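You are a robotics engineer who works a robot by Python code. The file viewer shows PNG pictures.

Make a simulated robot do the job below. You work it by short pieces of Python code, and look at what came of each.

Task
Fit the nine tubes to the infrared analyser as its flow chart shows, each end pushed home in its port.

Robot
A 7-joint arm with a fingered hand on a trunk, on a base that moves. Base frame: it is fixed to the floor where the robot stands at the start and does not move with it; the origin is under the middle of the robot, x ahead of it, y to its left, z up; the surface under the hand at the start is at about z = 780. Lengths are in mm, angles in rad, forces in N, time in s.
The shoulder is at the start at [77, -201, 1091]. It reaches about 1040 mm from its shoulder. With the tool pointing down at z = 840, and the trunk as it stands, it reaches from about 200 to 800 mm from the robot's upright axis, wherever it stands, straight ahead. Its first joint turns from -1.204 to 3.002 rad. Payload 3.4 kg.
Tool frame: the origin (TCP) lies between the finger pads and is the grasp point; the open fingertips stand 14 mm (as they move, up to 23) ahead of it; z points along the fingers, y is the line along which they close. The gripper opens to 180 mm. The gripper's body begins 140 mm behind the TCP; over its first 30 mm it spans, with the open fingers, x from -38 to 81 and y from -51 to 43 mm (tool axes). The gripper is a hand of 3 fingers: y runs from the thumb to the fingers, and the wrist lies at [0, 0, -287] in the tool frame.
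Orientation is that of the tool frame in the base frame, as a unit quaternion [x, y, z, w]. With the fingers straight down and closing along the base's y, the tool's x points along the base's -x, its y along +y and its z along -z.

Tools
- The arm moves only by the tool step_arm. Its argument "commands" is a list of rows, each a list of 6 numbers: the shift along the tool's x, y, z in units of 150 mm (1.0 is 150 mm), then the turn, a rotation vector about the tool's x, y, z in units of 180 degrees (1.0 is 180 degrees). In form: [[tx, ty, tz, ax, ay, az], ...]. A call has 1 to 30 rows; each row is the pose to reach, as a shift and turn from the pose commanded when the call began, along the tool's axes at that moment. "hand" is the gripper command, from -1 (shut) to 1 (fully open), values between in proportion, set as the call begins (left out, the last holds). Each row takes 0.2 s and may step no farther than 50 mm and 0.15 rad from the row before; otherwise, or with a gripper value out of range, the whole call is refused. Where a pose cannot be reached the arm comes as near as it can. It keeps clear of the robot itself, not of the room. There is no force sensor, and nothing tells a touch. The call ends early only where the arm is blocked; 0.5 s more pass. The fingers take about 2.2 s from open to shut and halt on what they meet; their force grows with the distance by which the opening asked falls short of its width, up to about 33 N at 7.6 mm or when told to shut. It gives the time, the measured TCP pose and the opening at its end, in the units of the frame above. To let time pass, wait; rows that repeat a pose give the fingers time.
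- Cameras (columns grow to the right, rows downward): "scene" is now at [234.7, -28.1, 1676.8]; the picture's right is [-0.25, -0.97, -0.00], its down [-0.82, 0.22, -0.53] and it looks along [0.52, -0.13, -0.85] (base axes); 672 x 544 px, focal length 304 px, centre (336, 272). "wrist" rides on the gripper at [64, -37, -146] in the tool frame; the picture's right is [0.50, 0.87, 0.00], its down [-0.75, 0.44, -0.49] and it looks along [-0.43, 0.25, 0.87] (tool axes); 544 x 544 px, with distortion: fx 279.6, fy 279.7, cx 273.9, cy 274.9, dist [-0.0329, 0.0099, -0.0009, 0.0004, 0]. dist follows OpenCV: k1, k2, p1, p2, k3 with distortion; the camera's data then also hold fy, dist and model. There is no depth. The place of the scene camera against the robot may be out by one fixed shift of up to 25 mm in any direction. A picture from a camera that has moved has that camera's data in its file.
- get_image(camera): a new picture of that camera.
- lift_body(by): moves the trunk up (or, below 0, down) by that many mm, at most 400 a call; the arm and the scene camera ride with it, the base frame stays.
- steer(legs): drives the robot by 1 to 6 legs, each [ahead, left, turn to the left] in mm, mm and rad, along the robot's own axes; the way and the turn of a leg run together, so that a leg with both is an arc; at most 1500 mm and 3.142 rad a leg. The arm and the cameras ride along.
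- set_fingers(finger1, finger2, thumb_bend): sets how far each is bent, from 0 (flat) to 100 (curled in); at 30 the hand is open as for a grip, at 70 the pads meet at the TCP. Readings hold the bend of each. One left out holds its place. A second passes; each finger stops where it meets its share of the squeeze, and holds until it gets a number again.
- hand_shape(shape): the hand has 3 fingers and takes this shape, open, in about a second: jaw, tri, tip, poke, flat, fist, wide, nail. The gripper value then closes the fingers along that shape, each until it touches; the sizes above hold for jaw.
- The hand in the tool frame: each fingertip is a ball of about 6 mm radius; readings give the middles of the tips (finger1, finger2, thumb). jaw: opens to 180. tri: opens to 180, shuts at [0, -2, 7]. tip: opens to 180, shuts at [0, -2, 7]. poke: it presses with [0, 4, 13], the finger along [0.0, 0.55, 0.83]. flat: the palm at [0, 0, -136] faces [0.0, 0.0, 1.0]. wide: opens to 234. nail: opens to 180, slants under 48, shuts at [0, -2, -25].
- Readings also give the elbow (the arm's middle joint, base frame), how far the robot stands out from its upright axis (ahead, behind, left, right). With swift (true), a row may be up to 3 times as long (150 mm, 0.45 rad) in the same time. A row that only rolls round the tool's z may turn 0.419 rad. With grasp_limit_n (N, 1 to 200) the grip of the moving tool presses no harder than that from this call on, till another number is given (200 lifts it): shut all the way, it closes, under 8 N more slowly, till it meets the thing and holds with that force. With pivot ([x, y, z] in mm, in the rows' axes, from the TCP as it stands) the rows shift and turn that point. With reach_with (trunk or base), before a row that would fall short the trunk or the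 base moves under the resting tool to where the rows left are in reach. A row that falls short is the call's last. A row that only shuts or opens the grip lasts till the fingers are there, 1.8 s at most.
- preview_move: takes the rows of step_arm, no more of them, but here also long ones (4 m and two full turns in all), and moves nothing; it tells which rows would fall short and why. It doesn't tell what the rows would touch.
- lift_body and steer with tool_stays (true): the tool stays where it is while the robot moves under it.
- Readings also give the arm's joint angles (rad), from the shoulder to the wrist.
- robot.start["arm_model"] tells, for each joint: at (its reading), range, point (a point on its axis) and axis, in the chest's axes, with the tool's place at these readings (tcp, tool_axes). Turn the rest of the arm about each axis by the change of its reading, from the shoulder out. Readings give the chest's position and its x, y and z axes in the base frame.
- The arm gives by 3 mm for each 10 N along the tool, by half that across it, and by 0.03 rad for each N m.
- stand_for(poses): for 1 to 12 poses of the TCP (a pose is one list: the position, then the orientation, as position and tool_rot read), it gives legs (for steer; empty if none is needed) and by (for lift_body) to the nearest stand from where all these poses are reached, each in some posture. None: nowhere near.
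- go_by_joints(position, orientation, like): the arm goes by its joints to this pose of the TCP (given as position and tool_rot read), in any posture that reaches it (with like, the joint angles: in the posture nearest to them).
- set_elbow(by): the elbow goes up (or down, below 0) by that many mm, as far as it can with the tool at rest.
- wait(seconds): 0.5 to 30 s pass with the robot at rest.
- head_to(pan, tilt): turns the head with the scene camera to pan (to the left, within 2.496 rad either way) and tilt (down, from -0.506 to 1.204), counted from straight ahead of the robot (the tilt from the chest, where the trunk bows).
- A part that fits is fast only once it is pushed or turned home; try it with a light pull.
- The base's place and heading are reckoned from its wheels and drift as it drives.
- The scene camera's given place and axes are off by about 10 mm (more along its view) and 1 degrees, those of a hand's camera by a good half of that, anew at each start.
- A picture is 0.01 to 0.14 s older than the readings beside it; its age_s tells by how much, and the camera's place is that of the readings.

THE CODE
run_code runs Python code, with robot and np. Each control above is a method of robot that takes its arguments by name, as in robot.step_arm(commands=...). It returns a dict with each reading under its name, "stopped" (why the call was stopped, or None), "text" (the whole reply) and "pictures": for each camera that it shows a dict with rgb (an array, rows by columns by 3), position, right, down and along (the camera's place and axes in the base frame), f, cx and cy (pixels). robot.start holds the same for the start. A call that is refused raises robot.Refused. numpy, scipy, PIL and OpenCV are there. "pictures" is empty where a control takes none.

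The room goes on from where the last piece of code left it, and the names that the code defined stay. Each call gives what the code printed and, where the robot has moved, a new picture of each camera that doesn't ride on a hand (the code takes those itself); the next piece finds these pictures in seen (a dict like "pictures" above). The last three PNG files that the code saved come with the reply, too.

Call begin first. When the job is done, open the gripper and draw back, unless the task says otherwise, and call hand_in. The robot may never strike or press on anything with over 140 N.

Request:
begin()

```text
The code runs in /workdir/runs/start0.
t: 0.0
position: [523.1, -37.3, 1203.5]
tool_rot: [0.0, 1.0, 0.001, 0.0]
grip_width: 179.8
shape: jaw
bend: [30.0, 30.0, 30.0]
fingertips: [[83.4, 48.3, 6.8], [-83.5, 48.1, 7.2], [0.1, -95.6, 7.6]]
joint angles: [2.457, 0.367, -1.588, 1.183, -1.026, 2.011, 2.505]
elbow: [365.2, -309.0, 1329.0]
trunk travel left (down, up): [-200.0, 342.0]
robot x, y, heading: [-0.6, 1.3, -0.001]
stands out: [633.0, 256.0, 237.0, 386.0]
chest position: [61.5, -3.2, 1093.5]
chest axes: [[0.9808, 0.0006, -0.1951], [0.0, 1.0, 0.0029], [0.1951, -0.0029, 0.9808]]
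head pan, tilt: [-0.257, 1.002]
at 0 s; pictures: scene
```

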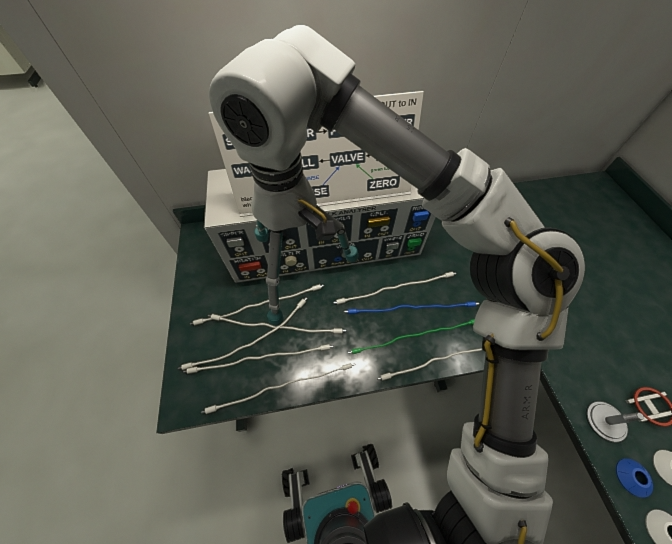

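```python
import json, os
print({k:v for k,v in robot.start.items() if k not in('pictures','text')})
r=robot.get_image(camera='wrist')
p=r['pictures']['wrist']
print({k:v for k,v in p.items() if k!='rgb'})
from PIL import Image
Image.fromarray(p['rgb']).resize((1088,1088),Image.LANCZOS).save('w.png')
s=robot.start['pictures']['scene']
print({k:v for k,v in s.items() if k!='rgb'})
Image.fromarray(s['rgb']).crop((150,70,510,440)).resize((1080,1110),Image.LANCZOS).save('s.png')
```

```text
{'stopped': None, 't': 0.0, 'position': [523.1, -37.3, 1203.5], 'tool_rot': [0.0, 1.0, 0.001, 0.0], 'grip_width': 179.8, 'shape': 'jaw', 'bend': [30.0, 30.0, 30.0], 'fingertips': [[83.4, 48.3, 6.8], [-83.5, 48.1, 7.2], [0.1, -95.6, 7.6]], 'joint angles': [2.457, 0.367, -1.588, 1.183, -1.026, 2.011, 2.505], 'elbow': [365.2, -309.0, 1329.0], 'trunk travel left (down, up)': [-200.0, 342.0], 'robot x, y, heading': [-0.6, 1.3, -0.001], 'stands out': [633.0, 256.0, 237.0, 386.0], 'chest position': [61.5, -3.2, 1093.5], 'chest axes': [[0.9808, 0.0006, -0.1951], [0.0, 1.0, 0.0029], [0.1951, -0.0029, 0.9808]], 'head pan, tilt': [-0.257, 1.002], 'arm_model': {'at': [2.4576, 0.36704, -1.58877, 1.18368, -1.0266, 2.00992, 2.50507], 'range': [[-1.15192, 2.96706], [-0.40143, 2.56563], [-2.56563, 2.56563], [0.03491, 2.51327], [-2.86234, 2.86234], [-2.00713, 2.00713], [-3.00197, 3.00197]], 'point': [[15.3, -122.8, 0.3], [15.2, -197.8, 0.5], [83.0, -239.0, 84.4], [248.7, -305.2, 288.8], [313.6, -244.1, 366.3], [368.5, -28.4, 481.1], [379.4, -28.6, 427.2]], 'axis': [[-0.0006, -1.0, 0.0029], [0.7777, -0.0023, -0.6287], [0.5866, -0.357, 0.7269], [-0.7735, 0.019, 0.6335], [0.4437, 0.7299, 0.5199], [-0.7876, 0.5944, -0.1623], [0.1982, -0.0049, -0.9801]], 'slides': [False, False, False, False, False, False, False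], 'tcp': [425.5, -29.8, 199.6], 'tool_axes': [[-0.9802, -0.0001, -0.1982], [0.0009, 1.0, -0.0048], [0.1982, -0.0049, -0.9801]]}}
{'position': array([ 459.2,  -73.4, 1348.7]), 'right': array([-0.5019,  0.8649,  0.0029]), 'down': array([0.7543, 0.4361, 0.4908]), 'along': array([ 0.4233,  0.2486, -0.8712]), 'f': 279.6, 'cx': 273.9, 'cy': 274.9, 'fy': 279.7, 'dist': array([-0.0329,  0.0099, -0.0009,  0.0004,  0.    ]), 'model': 'radial', 'age_s': 0.022}
{'position': array([ 234.7,  -28.1, 1676.8]), 'right': array([-0.2539, -0.9672, -0.0018]), 'down': array([-0.8172,  0.2155, -0.5346]), 'along': array([ 0.5175, -0.1343, -0.8451]), 'f': 304.0, 'cx': 336.0, 'cy': 272.0, 'age_s': 0.027}
at 0 s; pictures: w.png, s.png
```

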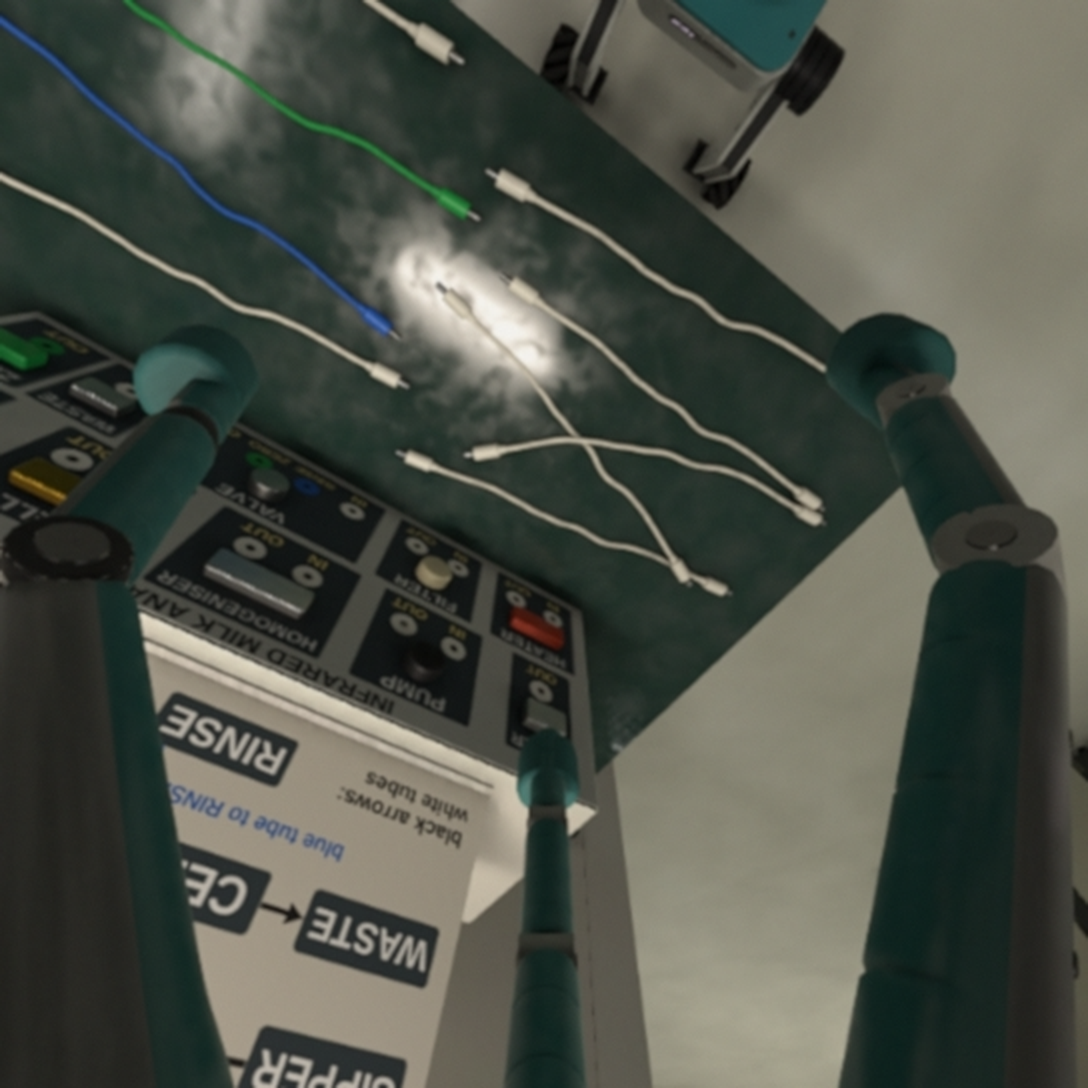

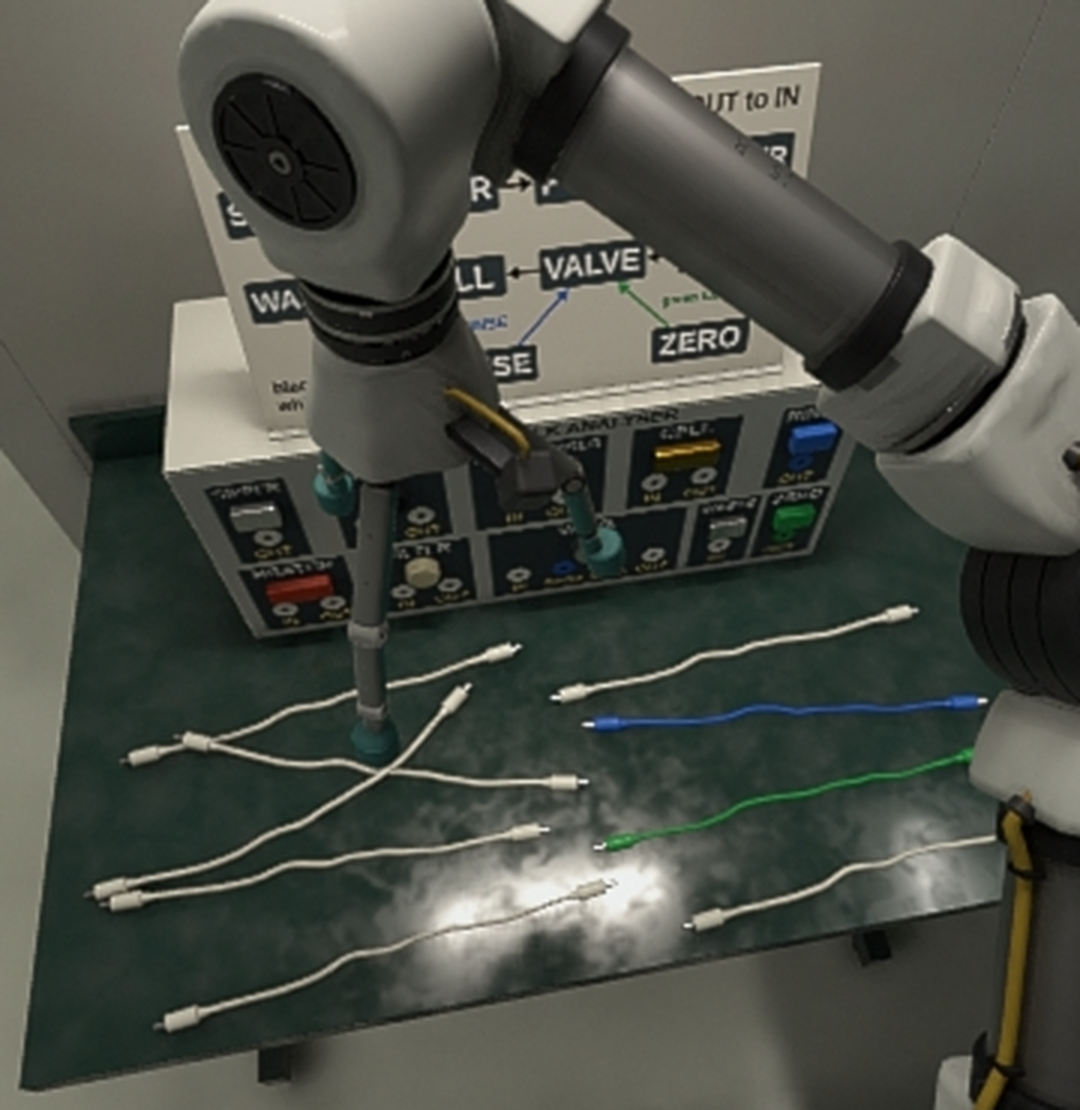

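```python
lib = r'''
import numpy as np, cv2, pickle, time
from scipy.spatial.transform import Rotation as Ro
from PIL import Image, ImageDraw
np.set_printoptions(precision=3,suppress=True,linewidth=160)
def unit(v):
    v=np.array(v,float); return v/np.linalg.norm(v)
def camR(p): return np.array([p['right'],p['down'],p['along']],float).T
def camK(p): return np.array([[p['f'],0,p['cx']],[0,p.get('fy',p['f']),p['cy']],[0,0,1]],float)
def camD(p): return np.array(p.get('dist',[0,0,0,0,0]),float)
def ray(p,uv):
    x=cv2.undistortPoints(np.array([[uv]],float),camK(p),camD(p))[0,0]
    return np.array(p['position'],float), unit(camR(p)@np.array([x[0],x[1],1]))
def on_plane(p,uv,pt,n):
    o,d=ray(p,uv); n=np.array(n,float)
    return o+d*((np.array(pt,float)-o)@n)/(d@n)
def on_z(p,uv,z): return on_plane(p,uv,[0,0,z],[0,0,1])
def proj(p,X):
    X=np.atleast_2d(np.array(X,float))
    Xc=(X-np.array(p['position']))@camR(p)
    uv,_=cv2.projectPoints(Xc,np.zeros(3),np.zeros(3),camK(p),camD(p))
    uv=uv[:,0]
    return uv[0] if len(uv)==1 else uv
def tri(obs):
    A=np.zeros((3,3));b=np.zeros(3);rs=[]
    for p,uv in obs:
        o,d=ray(p,uv);M=np.eye(3)-np.outer(d,d);A+=M;b+=M@o;rs.append((o,M))
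    X=np.linalg.solve(A,b)
    return X,[float(np.linalg.norm(M@(X-o))) for o,M in rs]
'''
open('lib.py','w').write(lib); exec(lib)
s0=robot.start['pictures']['scene']; w0=p
def S(u,v): return (150+u/3-.33,70+v/3-.33)
def W(u,v): return (u/2-.25,v/2-.25)
for n,a,b in [('blue',(603,724),(378,322)),('green',(620,842),(455,204)),('w',(572,692),(388,375)),('w5',(180,1017),None),('w',(143,755),(712,586)),('corner',(258,638),(583,610)),('topcorner',(163,470),(595,810)),('sipper',(267,538),(541,690)),('valvein',(518,575),(352,511)),('pumpout',(421,515),(404,623))]:
    print(n,on_z(s0,S(*a),785), None if b is None else (on_z(w0,W(*b),785), tri([(s0,S(*a)),(w0,W(*b))])))
for a in [(22,1088),(1000,905),(95,460),(820,555)]: print(on_z(s0,S(*a),780))
```

```text
blue [ 625.471 -177.738  785.   ] (array([ 599.562, -176.341,  785.   ]), (array([ 566.308, -153.495,  919.396]), [1.6746199531909776, 1.6746199531908348]))
green [ 497.74  -158.263  785.   ] (array([ 476.496, -154.84 ,  785.   ]), (array([ 474.034, -144.91 ,  865.169]), [1.635237151028366, 1.6352371510284283]))
w [ 670.86  -155.659  785.   ] (array([ 640.659, -149.201,  785.   ]), (array([ 582.439, -127.348,  965.76 ]), [2.434897763848309, 2.4348977638483174]))
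w5 [444.862 271.59  785.   ] None
w [714.284 299.335 785.   ] (array([677.126, 283.007, 785.   ]), (array([682.884, 279.284, 811.232]), [16.93030689289521, 16.93030689289513]))
corner [827.565 170.623 785.   ] (array([784.708, 166.841, 785.   ]), (array([765.146, 148.511, 850.319]), [16.750924471695562, 16.75092447169533]))
topcorner [1110.715  267.551  785.   ] (array([1104.593,  388.502,  785.   ]), (array([ 835.748,  183.075, 1041.471]), [16.973827008942262, 16.973827008942195]))
sipper [967.374 148.313 785.   ] (array([925.299, 187.581, 785.   ]), (array([804.334, 112.404, 957.322]), [16.587660827910923, 16.587660827910874]))
valvein [ 836.499 -134.291  785.   ] (array([ 799.32 , -127.525,  785.   ]), (array([ 501.533,  -77.667, 1280.027]), [2.4790674464249842, 2.4790674464250717]))
pumpout [954.478 -39.031 785.   ] (array([913.852, -16.487, 785.   ]), (array([766.389, -36.422, 992.941]), [15.763987683935891, 15.76398768393596]))
[422.651 409.031 780.   ]
[ 346.895 -495.176  780.   ]
[1155.592  354.083  780.   ]
[ 775.351 -493.908  780.   ]
at 0 s; pictures: none, as the robot has not moved
```

```python
lib2 = r'''
ST={}
LOG=[]
def upd(r):
    if 'position' in r:
        ST['r']=r; ST['p']=np.array(r['position'],float); ST['R']=Ro.from_quat(r['tool_rot']).as_matrix()
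    return r
def rows_to(p0,R0,p1,R1,step=40,astep=0.13,p_ref=None,R_ref=None):
    p_ref=p0 if p_ref is None else p_ref; R_ref=R0 if R_ref is None else R_ref
    rv=Ro.from_matrix(R0.T@R1).as_rotvec()
    n=max(1,int(np.ceil(np.linalg.norm(p1-p0)/step)),int(np.ceil(np.linalg.norm(rv)/astep)))
    return [(p0+(p1-p0)*k/n, R0@Ro.from_rotvec(rv*k/n).as_matrix()) for k in range(1,n+1)]
def torows(poses,p0,R0):
    return [list(map(float,np.r_[R0.T@(p-p0)/150, Ro.from_matrix(R0.T@R).as_rotvec()/np.pi])) for p,R in poses]
def run_poses(poses,**kw):
    r=None
    while poses:
        p0,R0=ST['cp'],ST['cR']
        ch=[]
        for q in poses[:30]:
            if Ro.from_matrix(R0.T@q[1]).magnitude()>2.9 and ch: break
            ch.append(q)
        poses=poses[len(ch):]
        r=upd(robot.step_arm(commands=torows(ch,p0,R0),**kw))
        ST['cp'],ST['cR']=ch[-1]
        e=np.linalg.norm(ST['p']-ST['cp']); a=Ro.from_matrix(ST['R'].T@ST['cR']).magnitude()
        if r['stopped'] or e>8 or a>0.06:
            print('!! stopped:',r['stopped'],'err',round(e,1),round(a,3)); print(r['text'][:600])
            if r['stopped']:
                ST['cp'],ST['cR']=ST['p'].copy(),ST['R'].copy()
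            return False
    return True
def move(p=None,R=None,step=40,astep=0.13,hold=0,**kw):
    p=ST['cp'] if p is None else np.array(p,float); R=ST['cR'] if R is None else R
    poses=rows_to(ST['cp'],ST['cR'],p,R,step,astep)
    poses+= [poses[-1]]*hold
    return run_poses(poses,**kw)
def resync():
    ST['cp'],ST['cR']=ST['p'].copy(),ST['R'].copy()
def prev(p,R):
    r=robot.preview_move(commands=torows(rows_to(ST['cp'],ST['cR'],np.array(p,float),R,140,0.4),ST['cp'],ST['cR']))
    return r['text']
RD=np.diag([-1.,1,-1])
def Rz(d): return Ro.from_euler('z',d,degrees=True).as_matrix()
def Ry(d): return Ro.from_euler('y',d,degrees=True).as_matrix()
def Rx(d): return Ro.from_euler('x',d,degrees=True).as_matrix()
def ori(yaw=0,tilt=0,roll=0):
    # tilt: fingers lean from straight down toward the yaw direction
    return Rz(yaw)@Ry(-tilt)@RD@Rz(roll)
def show():
    r=ST['r']
    print('p',ST['p'],'z',ST['R'][:,2],'w',r['grip_width'],'bend',r['bend'],'tips',r['fingertips'],'q',r['joint angles'],'elbow',r['elbow'],'t',r['t'])
PICS=[]
def pic(cam='wrist'):
    r=robot.get_image(camera=cam); upd(r)
    p=dict(r['pictures'][cam]); p['tp']=ST['p'].copy(); p['tR']=ST['R'].copy(); p['cam']=cam; p['id']=len(PICS)
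    p['tips']=ST['r'].get('fingertips'); p['q']=ST['r'].get('joint angles'); p['base']=ST['r'].get('robot x, y, heading')
    PICS.append(p); return p
def save(p,name,box=None,k=2,marks=None,grid=0,gamma=1):
    a=p['rgb']
    if gamma!=1: a=(255*(a/255.)**gamma).astype(np.uint8)
    im=Image.fromarray(a)
    if box is None: box=(0,0,im.width,im.height)
    box=tuple(int(round(b)) for b in box)
    im=im.crop(box); im=im.resize((int(im.width*k),int(im.height*k)),Image.BICUBIC)
    d=ImageDraw.Draw(im)
    if grid:
        for u in range(-(-box[0]//grid)*grid,box[2],grid):
            x=(u+.5-box[0])*k; d.line([x,0,x,8],fill=(255,255,0)); d.text((x+2,8),str(u),fill=(255,255,0))
            for v in range(-(-box[1]//grid)*grid,box[3],grid):
                y=(v+.5-box[1])*k; d.line([x-2,y,x+2,y],fill=(255,255,0)); d.line([x,y-2,x,y+2],fill=(255,255,0))
        for v in range(-(-box[1]//grid)*grid,box[3],grid):
            y=(v+.5-box[1])*k; d.line([0,y,8,y],fill=(255,255,0)); d.text((10,y-5),str(v),fill=(255,255,0))
    if marks is not None:
        for m in marks:
            x=(m[0]+.5-box[0])*k;y=(m[1]+.5-box[1])*k
            d.line([x-5,y,x+5,y],fill=(255,0,0)); d.line([x,y-5,x,y+5],fill=(255,0,0))
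            if len(m)>2: d.text((x+5,y+3),str(m[2]),fill=(255,80,80))
    if name: im.save(name)
    return im
'''
open('lib2.py','w').write(lib2); exec(lib2)
upd(robot.start); resync()
print(ori(0,45)[:,2])
print(prev([500,-160,1020],ori(0,45)))
move([500,-160,1020],ori(0,45)); show()
w=pic(); save(w,'w.png')
print(ST['r'].keys())
```

```text
[ 0.707  0.    -0.707]
every row is in reach
fingertips at the last pose, as now bent (base frame): [[445.0, -111.0, 958.0], [562.0, -111.0, 1075.0], [504.0, -255.0, 1017.0]]
p [ 499.6 -160.2 1021. ] z [ 0.706 -0.004 -0.708] w 179.8 bend [30.0, 30.0, 30.0] tips [[83.4, 48.3, 6.8], [-83.5, 48.1, 7.2], [0.1, -95.6, 7.6]] q [2.447, 1.005, -1.651, 2.424, -1.737, 1.508, 2.993] elbow [259.6, -510.9, 1234.0] t 2.1
dict_keys(['stopped', 'text', 't', 'position', 'tool_rot', 'grip_width', 'shape', 'bend', 'fingertips', 'joint angles', 'elbow', "joints allow a turn about the tool's z of", 'trunk travel left (down, up)', 'robot x, y, heading', 'stands out', 'chest position', 'chest axes', 'head pan, tilt', 'pictures'])
at 2 s; pictures: scene, w.png
```

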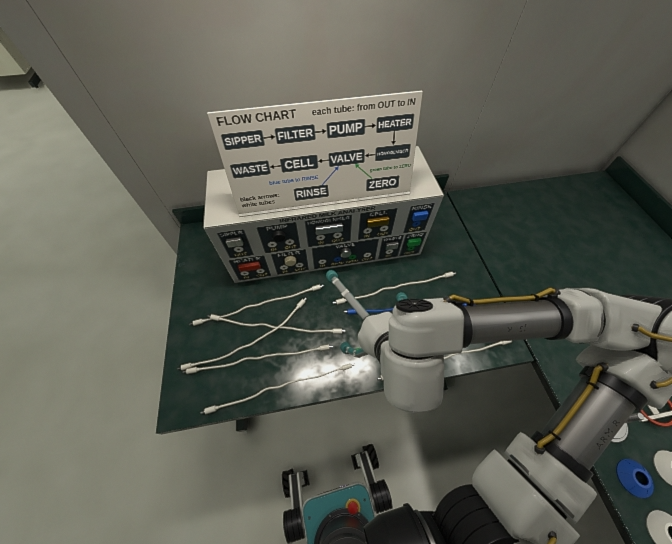

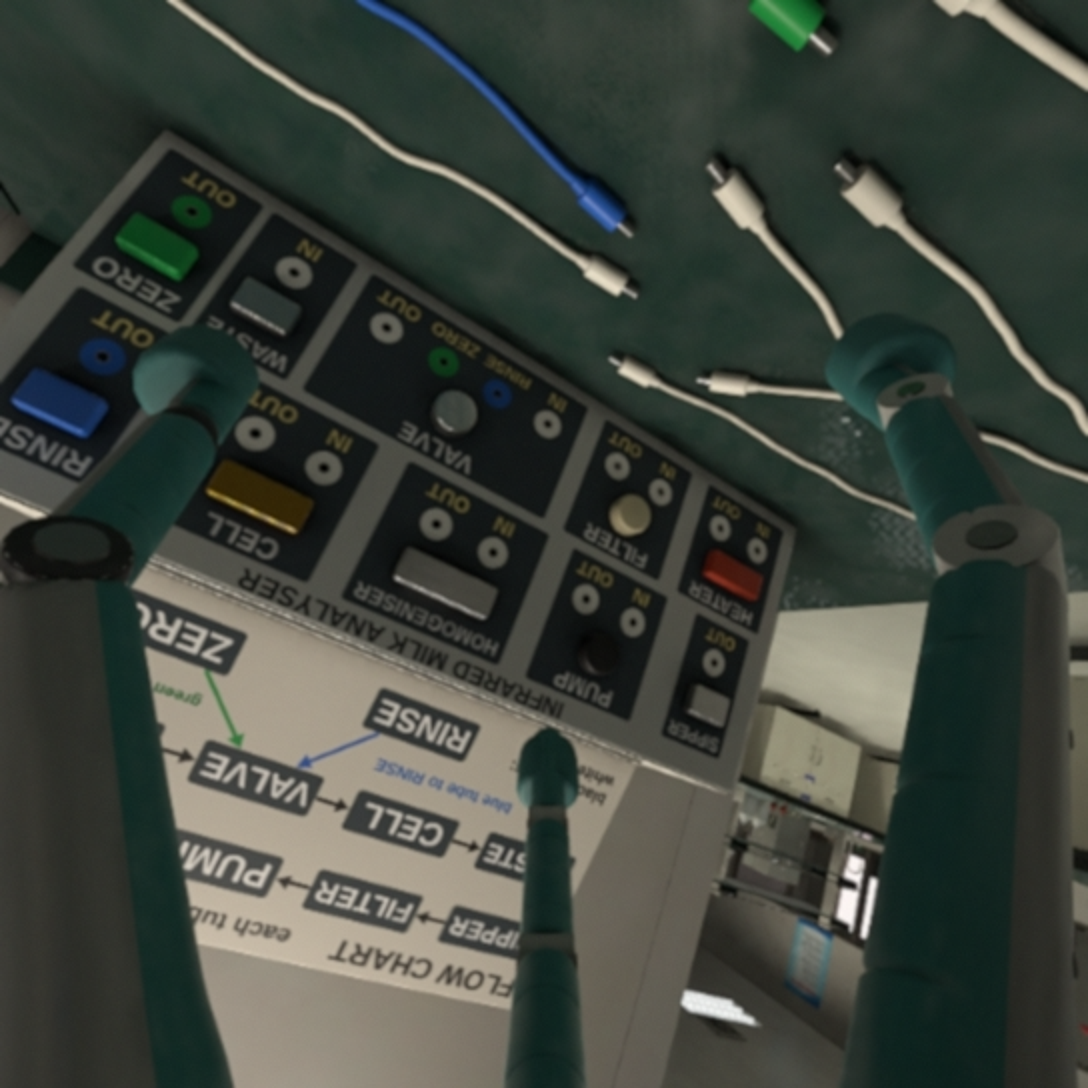

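```python
s1=pic('scene'); save(s1,'s.png',box=(195,80,455,290),k=5)
upd(robot.step_arm(commands=[[0]*6],hand=-0.75)); show()
w2=pic(); save(w2,'w.png')
s2=pic('scene'); save(s2,'s2.png',box=(300,250,450,400),k=6)
```

```text
p [ 498.4 -158.4 1020.5] z [ 0.706 -0.003 -0.708] w 20.8 bend [65.0, 65.0, 65.0] tips [[14.7, 8.6, 7.4], [-16.0, 9.0, 8.7], [0.0, -17.7, 7.1]] q [2.449, 1.004, -1.648, 2.424, -1.733, 1.51, 2.997] elbow [261.6, -509.3, 1236.0] t 5.5
at 5 s; pictures: scene, s.png, w.png, s2.png
```

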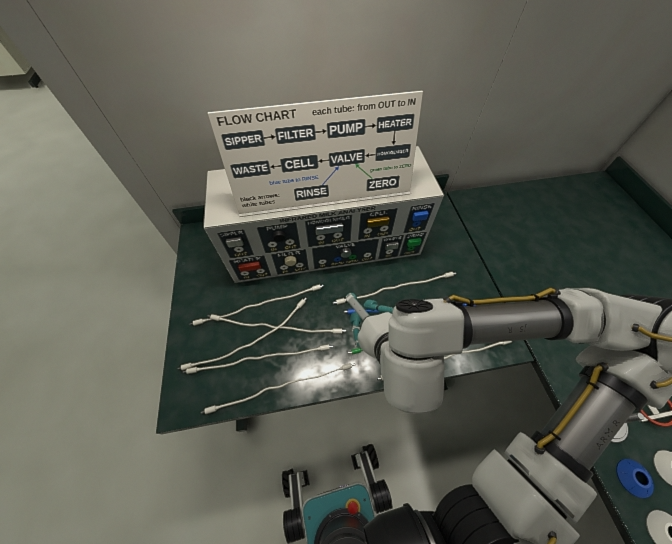

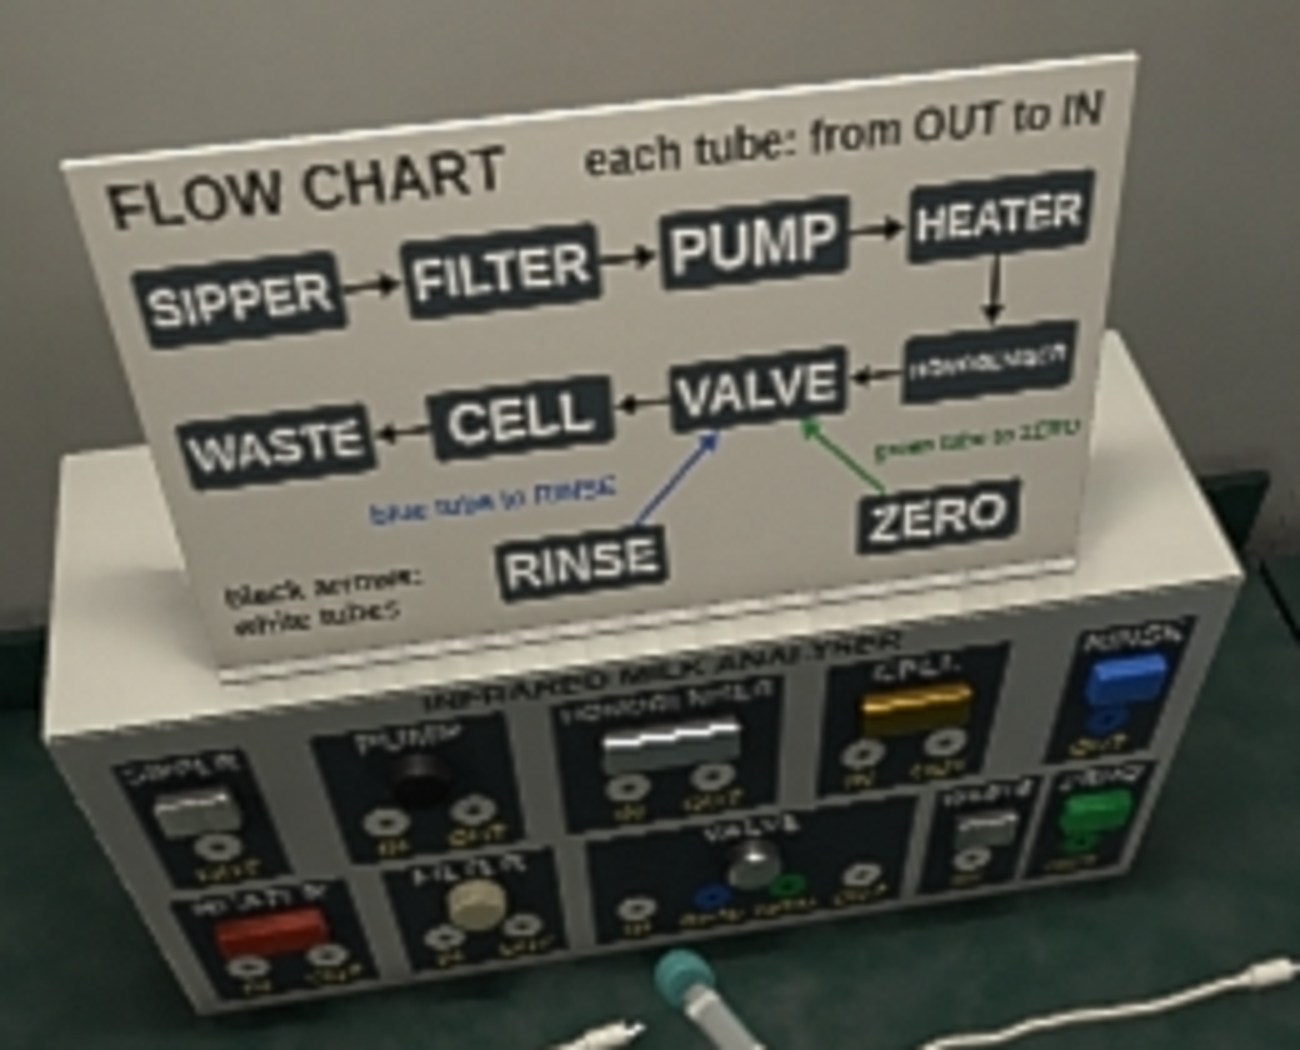

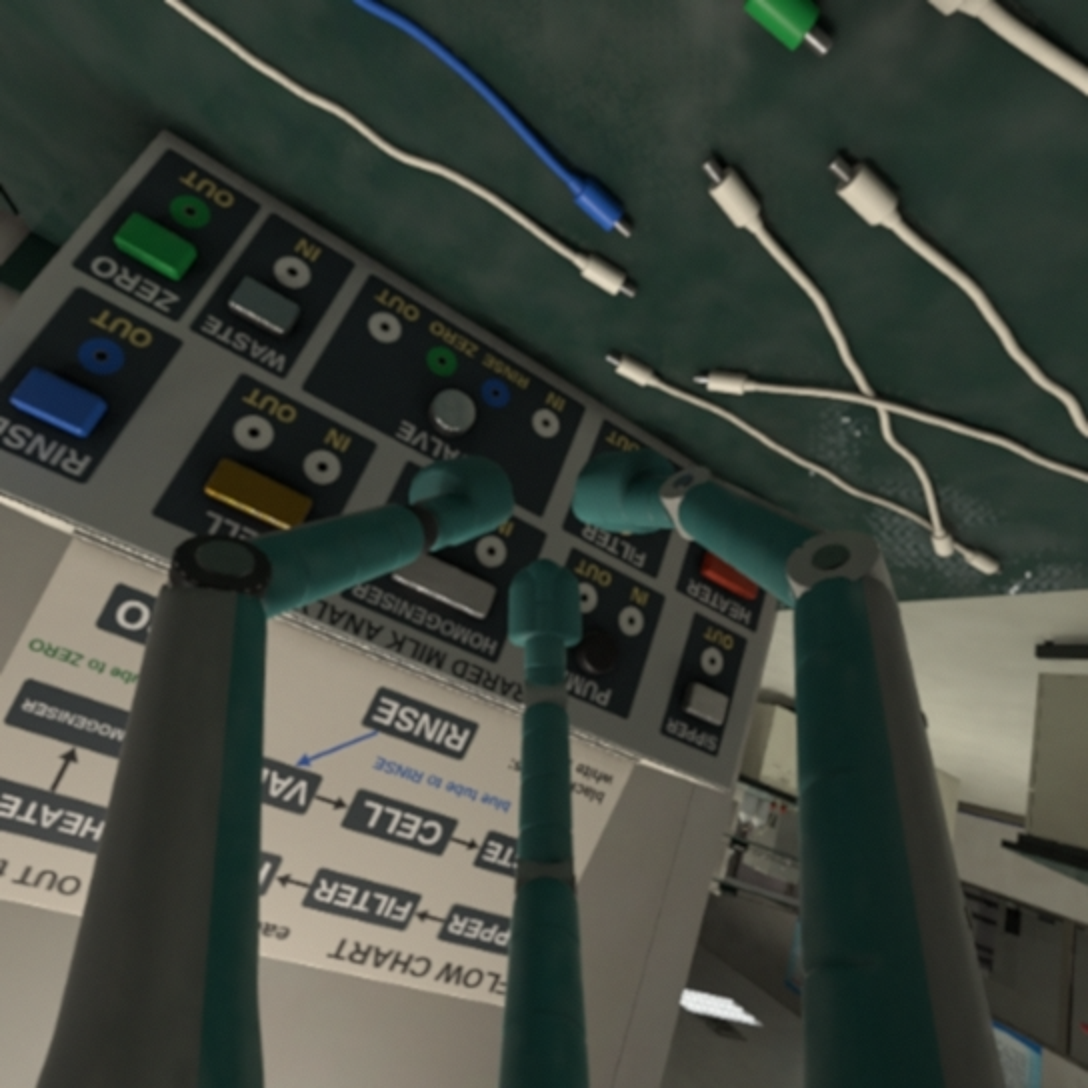

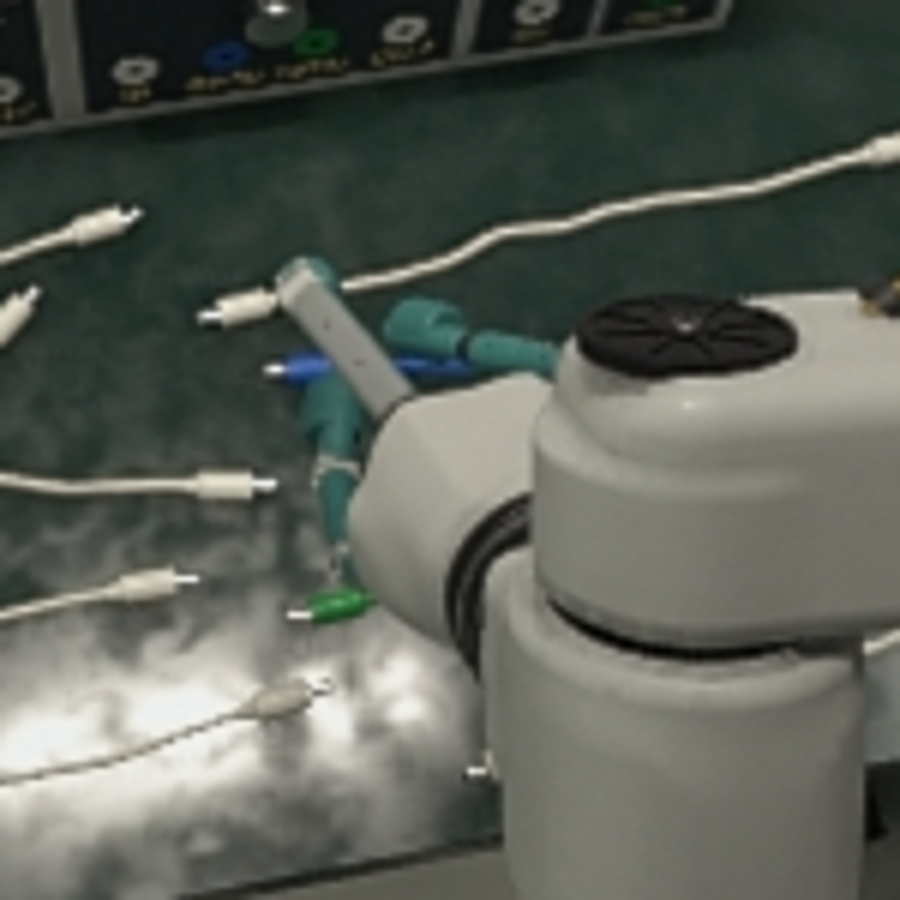

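```python
print(ST['r']["joints allow a turn about the tool's z of"])
CAL=[w,w2]
upd(robot.step_arm(commands=[[0]*6],hand=1))
plan=[([620,-160,960],ori(0,50,-30)),([620,20,960],ori(15,50,-30)),([630,-330,960],ori(-15,50,-30)),([620,-300,980],ori(20,45,-90))]
for P,R in plan:
    print(prev(P,R)[:200])
    ok=move(P,R); show()
    if not ok: break
    robot.wait(seconds=0.5)
    CAL.append(pic())
ims=[save(c,None,k=1) for c in CAL[2:]]
def sheet(ims,name,cols=2):
    w_,h_=ims[0].size; rows=-(-len(ims)//cols)
    S_=Image.new('RGB',(w_*cols,h_*rows))
    for i,im in enumerate(ims): S_.paste(im,((i%cols)*w_,(i//cols)*h_))
    S_.save(name)
sheet(ims,'c.png')
```

```text
[0.0, -5.934]
every row is in reach
fingertips at the last pose, as now bent (base frame): [[562.0, -160.0, 883.0], [655.0, -75.0, 994.0], [655.0, -243.0, 994.0]]
p [ 619.3 -157.7  961.1] z [ 0.765 -0.002 -0.644] w 179.9 bend [30.0, 30.0, 30.0] tips [[84.4, 48.5, 6.9], [-84.6, 47.7, 7.3], [0.2, -96.5, 7.3]] q [2.321, 0.932, -1.861, 2.255, -2.084, 1.29, 2.468] elbow [300.7, -491.7, 1212.1] t 9.1
every row is in reach
fingertips at the last pose, as now bent (base frame): [[564.0, 6.0, 882.0], [633.0, 111.0, 994.0], [676.0, -51.0, 994.0]]
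p [618.7  22.3 959.9] z [ 0.738  0.199 -0.645] w 179.9 bend [30.0, 30.0, 30.0] tips [[84.4, 48.5, 6.9], [-84.6, 47.7, 7.3], [0.2, -96.5, 7.3]] q [2.276, 0.557, -1.77, 2.121, -2.053, 1.213, 2.512] elbow [388.8, -378.7, 1239.6] t 11.3
every row is in reach
fingertips at the last pose, as now bent (base frame): [[574.0, -315.0, 883.0], [686.0, -258.0, 994.0], [642.0, -419.0, 994.0]]
p [ 627.6 -328.2  963.8] z [ 0.739 -0.197 -0.644] w 179.9 bend [30.0, 30.0, 30.0] tips [[84.4, 48.5, 6.9], [-84.6, 47.7, 7.3], [0.2, -96.5, 7.3]] q [2.347, 1.262, -1.887, 2.196, -2.114, 1.34, 2.288] elbow [206.0, -556.4, 1157.1] t 14.4
every row is in reach
fingertips at the last pose, as now bent (base frame): [[620.0, -388.0, 943.0], [563.0, -230.0, 942.0], [688.0, -274.0, 1045.0]]
p [ 619.1 -298.3  981. ] z [ 0.667  0.241 -0.705] w 179.9 bend [30.0, 30.0, 30.0] tips [[84.4, 48.5, 6.9], [-84.6, 47.7, 7.3], [0.2, -96.5, 7.3]] q [2.302, 1.445, -1.847, 2.012, -1.595, 1.014, 0.262] elbow [147.7, -579.2, 1122.7] t 18.0
at 18 s; pictures: scene, c.png
```

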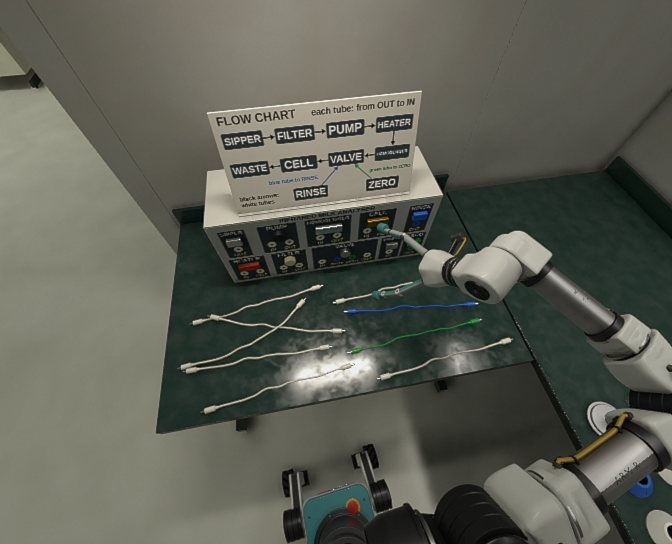

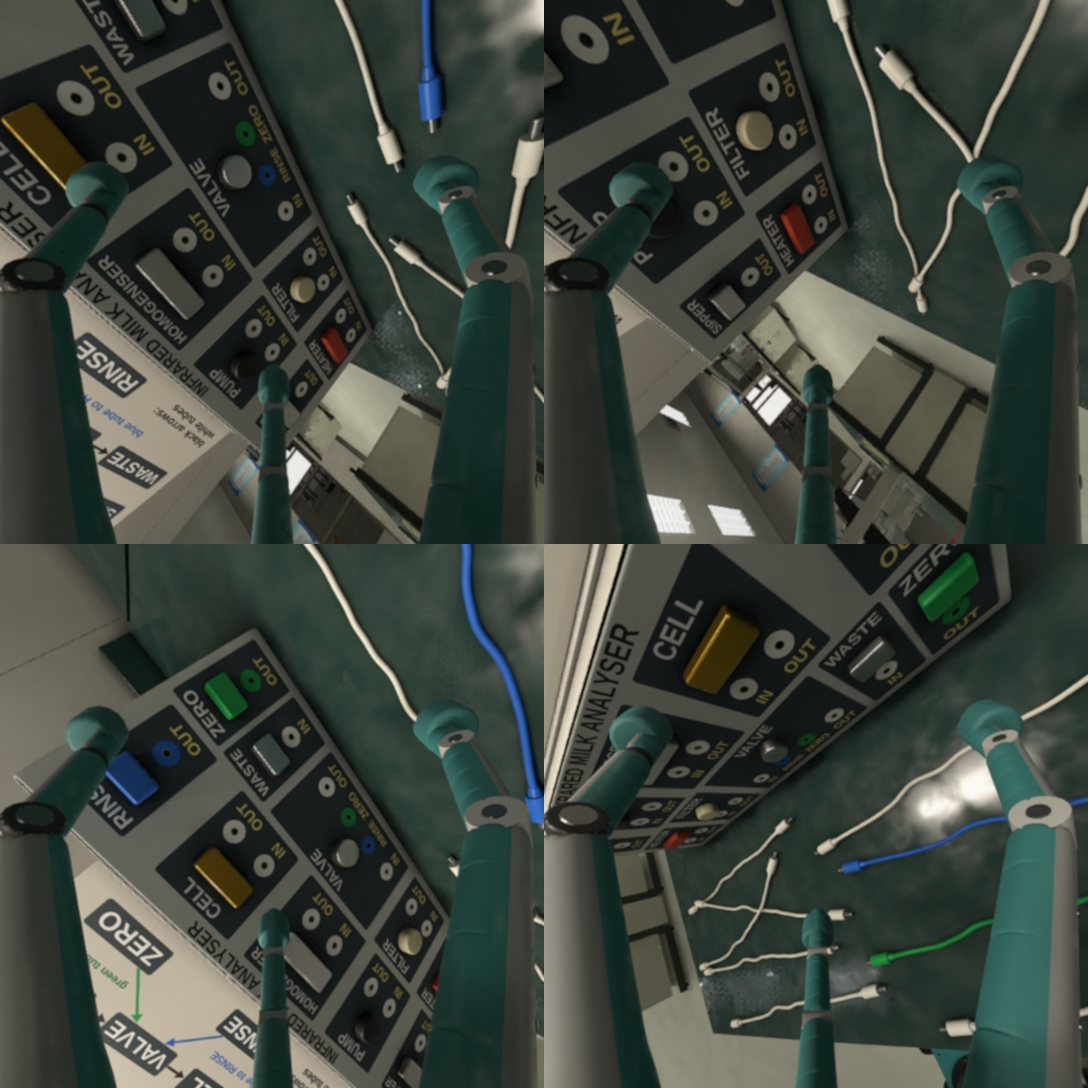

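```python
plan=[([620,-300,980],ori(10,75,-150)),([630,-130,960],ori(10,80,-150)),([630,30,960],ori(15,80,-150)),([630,-30,960],ori(25,70,-210)),([620,-250,960],ori(10,70,-220))]
n0=len(CAL)
for P,R in plan:
    t=prev(P,R); print(t[:200])
    if not t.startswith('every'): continue
    ok=move(P,R); show()
    if not ok: break
    robot.wait(seconds=0.5)
    CAL.append(pic())
sheet([save(c,None,k=1) for c in CAL[n0:]],'c.png',3)
```

```text
every row is in reach
fingertips at the last pose, as now bent (base frame): [[652.0, -378.0, 1027.0], [601.0, -302.0, 886.0], [623.0, -213.0, 1026.0]]
p [ 619.3 -298.1  981. ] z [ 0.952  0.164 -0.259] w 179.9 bend [30.0, 30.0, 30.0] tips [[84.4, 48.5, 6.9], [-84.6, 47.7, 7.3], [0.2, -96.5, 7.3]] q [2.171, 1.644, -1.88, 2.391, -2.536, 0.675, 0.016] elbow [81.0, -588.3, 1085.5] t 20.8
every row is in reach
fingertips at the last pose, as now bent (base frame): [[658.0, -208.0, 1008.0], [619.0, -130.0, 865.0], [629.0, -43.0, 1008.0]]
p [ 628.7 -128.   962.2] z [ 0.969  0.174 -0.175] w 179.9 bend [30.0, 30.0, 30.0] tips [[84.4, 48.5, 6.9], [-84.6, 47.7, 7.3], [0.2, -96.5, 7.3]] q [0.393, 0.424, -0.051, 2.508, -2.861, 1.222, -0.756] elbow [179.5, -356.7, 753.0] t 25.0
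would fall short: row 1, 2 (row 1: joint 2, 4, 5 at its end (1 is at the shoulder); short by 32.0 mm and 0.017 rad; another posture of the arm reaches the last pose; with reach_with the robot looks fo
every row is in reach
fingertips at the last pose, as now bent (base frame): [[665.0, -12.0, 1050.0], [655.0, -109.0, 913.0], [584.0, 43.0, 913.0]]
p [629.2 -28.9 960.7] z [ 0.851  0.396 -0.344] w 179.9 bend [30.0, 30.0, 30.0] tips [[84.4, 48.5, 6.9], [-84.6, 47.7, 7.3], [0.2, -96.5, 7.3]] q [0.881, 0.675, -0.501, 2.375, -2.599, 1.306, -1.504] elbow [296.8, -430.8, 867.3] t 28.0
every row is in reach
fingertips at the last pose, as now bent (base frame): [[654.0, -225.0, 1049.0], [630.0, -339.0, 928.0], [591.0, -178.0, 900.0]]
p [ 618.3 -250.7  961. ] z [ 0.925  0.17  -0.341] w 179.9 bend [30.0, 30.0, 30.0] tips [[84.4, 48.5, 6.9], [-84.6, 47.7, 7.3], [0.2, -96.5, 7.3]] q [0.482, 1.34, -0.112, 2.414, -2.443, 0.942, -1.391] elbow [133.1, -574.6, 1012.3] t 30.3
at 31 s; pictures: scene, c.png
```

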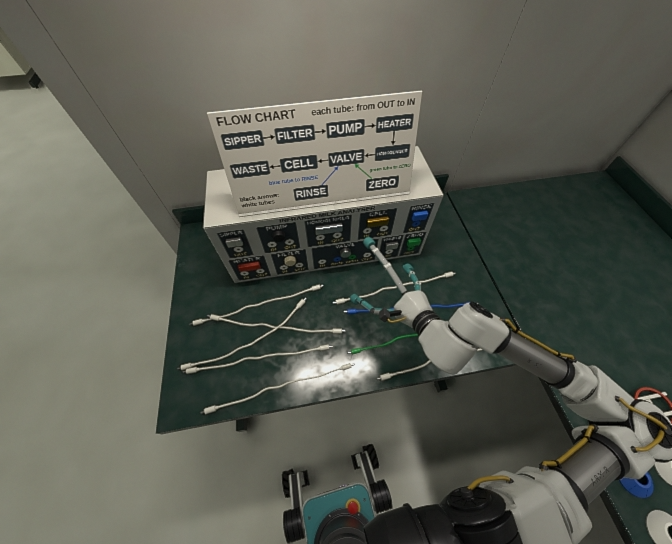

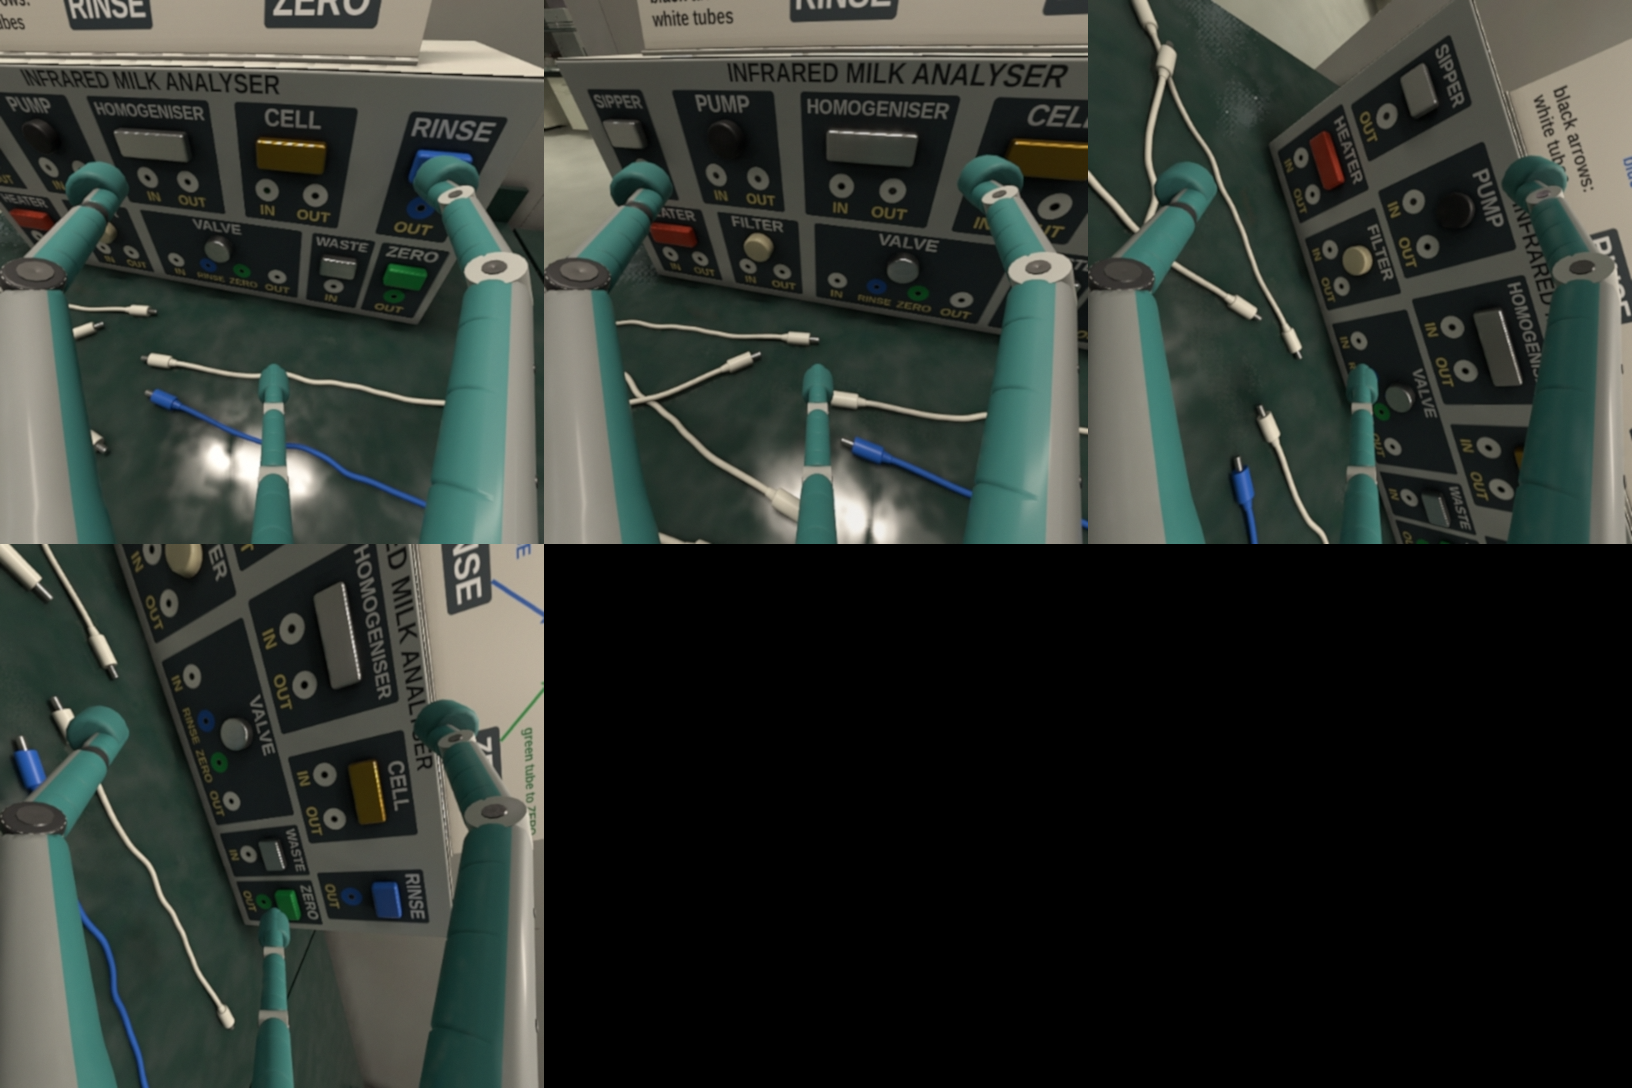

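```python
A0=dict(SIP_O=(713,662),PUMP_I=(633,622),PUMP_O=(586,598),HOM_I=(493,552),HOM_O=(436,524),CELL_I=(323,467),CELL_O=(255,434),RINSE_O=(102,356),HEAT_I=(757,549),HEAT_O=(720,527),FILT_I=(660,491),FILT_O=(617,466),VAL_I=(547,424),VAL_R=(497,393),VAL_Z=(444,362),VAL_O=(386,327),WASTE_I=(294,272),ZERO_O=(191,212))
A7=dict(PUMP_I=(716,175),PUMP_O=(758,179),HOM_I=(842,186),HOM_O=(892,190),CELL_O=(1053,206),HEAT_I=(671,254),HEAT_O=(701,258),FILT_I=(748,266),FILT_O=(782,272),VAL_I=(836,280),VAL_O=(961,299))
PT=[]
for k in A7:
    X,e=tri([(CAL[0],W(*A0[k])),(CAL[7],(A7[k][0]-544,A7[k][1]))]); print(k,X,e); PT.append(X)
PT=np.array(PT); c=PT.mean(0); n=np.linalg.svd(PT-c)[2][2]; n*=np.sign(n[0]); print(c,n)
PORT={k:on_plane(CAL[0],W(*v),c,n) for k,v in A0.items()}
for k,v in PORT.items(): print(k,v)
sheet([save(c_,None,k=1,marks=[m for m in proj(c_,list(PORT.values()))]) for c_ in CAL[1:]],'c.png',3)
for c_ in CAL: print(c_['tR'].T@(c_['position']-c_['tp']), Ro.from_matrix(c_['tR'].T@camR(c_)).as_rotvec())
```

```text
PUMP_I [742.342  -8.948 966.17 ] [1.246086210776639, 1.2460862107765769]
PUMP_O [723.493 -59.148 971.623] [0.30139319246193225, 0.30139319246201224]
HOM_I [ 734.806 -132.092  967.127] [1.724519057899515, 1.7245190578994296]
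HOM_O [ 751.287 -176.129  961.333] [2.565657279750866, 2.5656572797509494]
CELL_O [ 751.748 -312.158  959.456] [3.4683717857114003, 3.468371785711259]
HEAT_I [778.88  109.528 834.3  ] [0.9920313235699653, 0.9920313235699596]
HEAT_O [777.018  62.2   834.631] [0.9150186574918883, 0.9150186574918674]
FILT_I [763.132 -13.685 841.285] [0.00547692691886418, 0.005476926918745449]
FILT_O [752.733 -62.674 846.75 ] [0.42255478338597885, 0.4225547833860302]
VAL_I [ 756.182 -129.949  842.063] [1.967076949509525, 1.967076949509548]
VAL_O [ 757.111 -275.866  835.7  ] [2.2510631132557912, 2.2510631132559977]
[753.521 -90.811 896.403] [ 0.982 -0.016  0.186]
SIP_O [742.675  72.192 967.617]
PUMP_I [741.454  -8.427 967.255]
PUMP_O [740.854 -52.428 966.708]
HOM_I [ 739.546 -132.758  966.833]
HOM_O [ 738.771 -178.301  967.076]
CELL_I [ 737.516 -262.315  966.609]
CELL_O [ 736.656 -308.728  967.231]
RINSE_O [ 735.276 -405.804  966.319]
HEAT_I [766.936 101.789 841.695]
HEAT_O [766.312  56.527 841.164]
FILT_I [765.434 -12.657 839.957]
FILT_O [764.71  -59.137 839.855]
VAL_I [ 763.845 -130.643  838.378]
VAL_R [ 763.445 -179.102  836.392]
VAL_Z [ 762.75  -227.468  835.978]
VAL_O [ 762.208 -278.307  834.546]
WASTE_I [ 761.335 -354.037  832.752]
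ZERO_O [ 760.204 -431.831  832.153]
[  64.176  -36.841 -145.866] [-0.466 -0.273  1.024]
[  64.081  -38.053 -146.893] [-0.469 -0.269  1.022]
[  65.808  -36.306 -145.413] [-0.467 -0.271  1.022]
[  63.422  -39.055 -146.206] [-0.469 -0.271  1.022]
[  63.94   -35.989 -145.451] [-0.467 -0.268  1.025]
[  64.014  -36.045 -146.727] [-0.47  -0.269  1.024]
[  63.193  -35.201 -146.666] [-0.468 -0.269  1.023]
[  63.451  -35.832 -145.798] [-0.463 -0.268  1.023]
[  63.521  -36.639 -146.949] [-0.466 -0.269  1.024]
[  64.687  -38.039 -146.861] [-0.468 -0.27   1.022]
at 31 s; pictures: c.png
```

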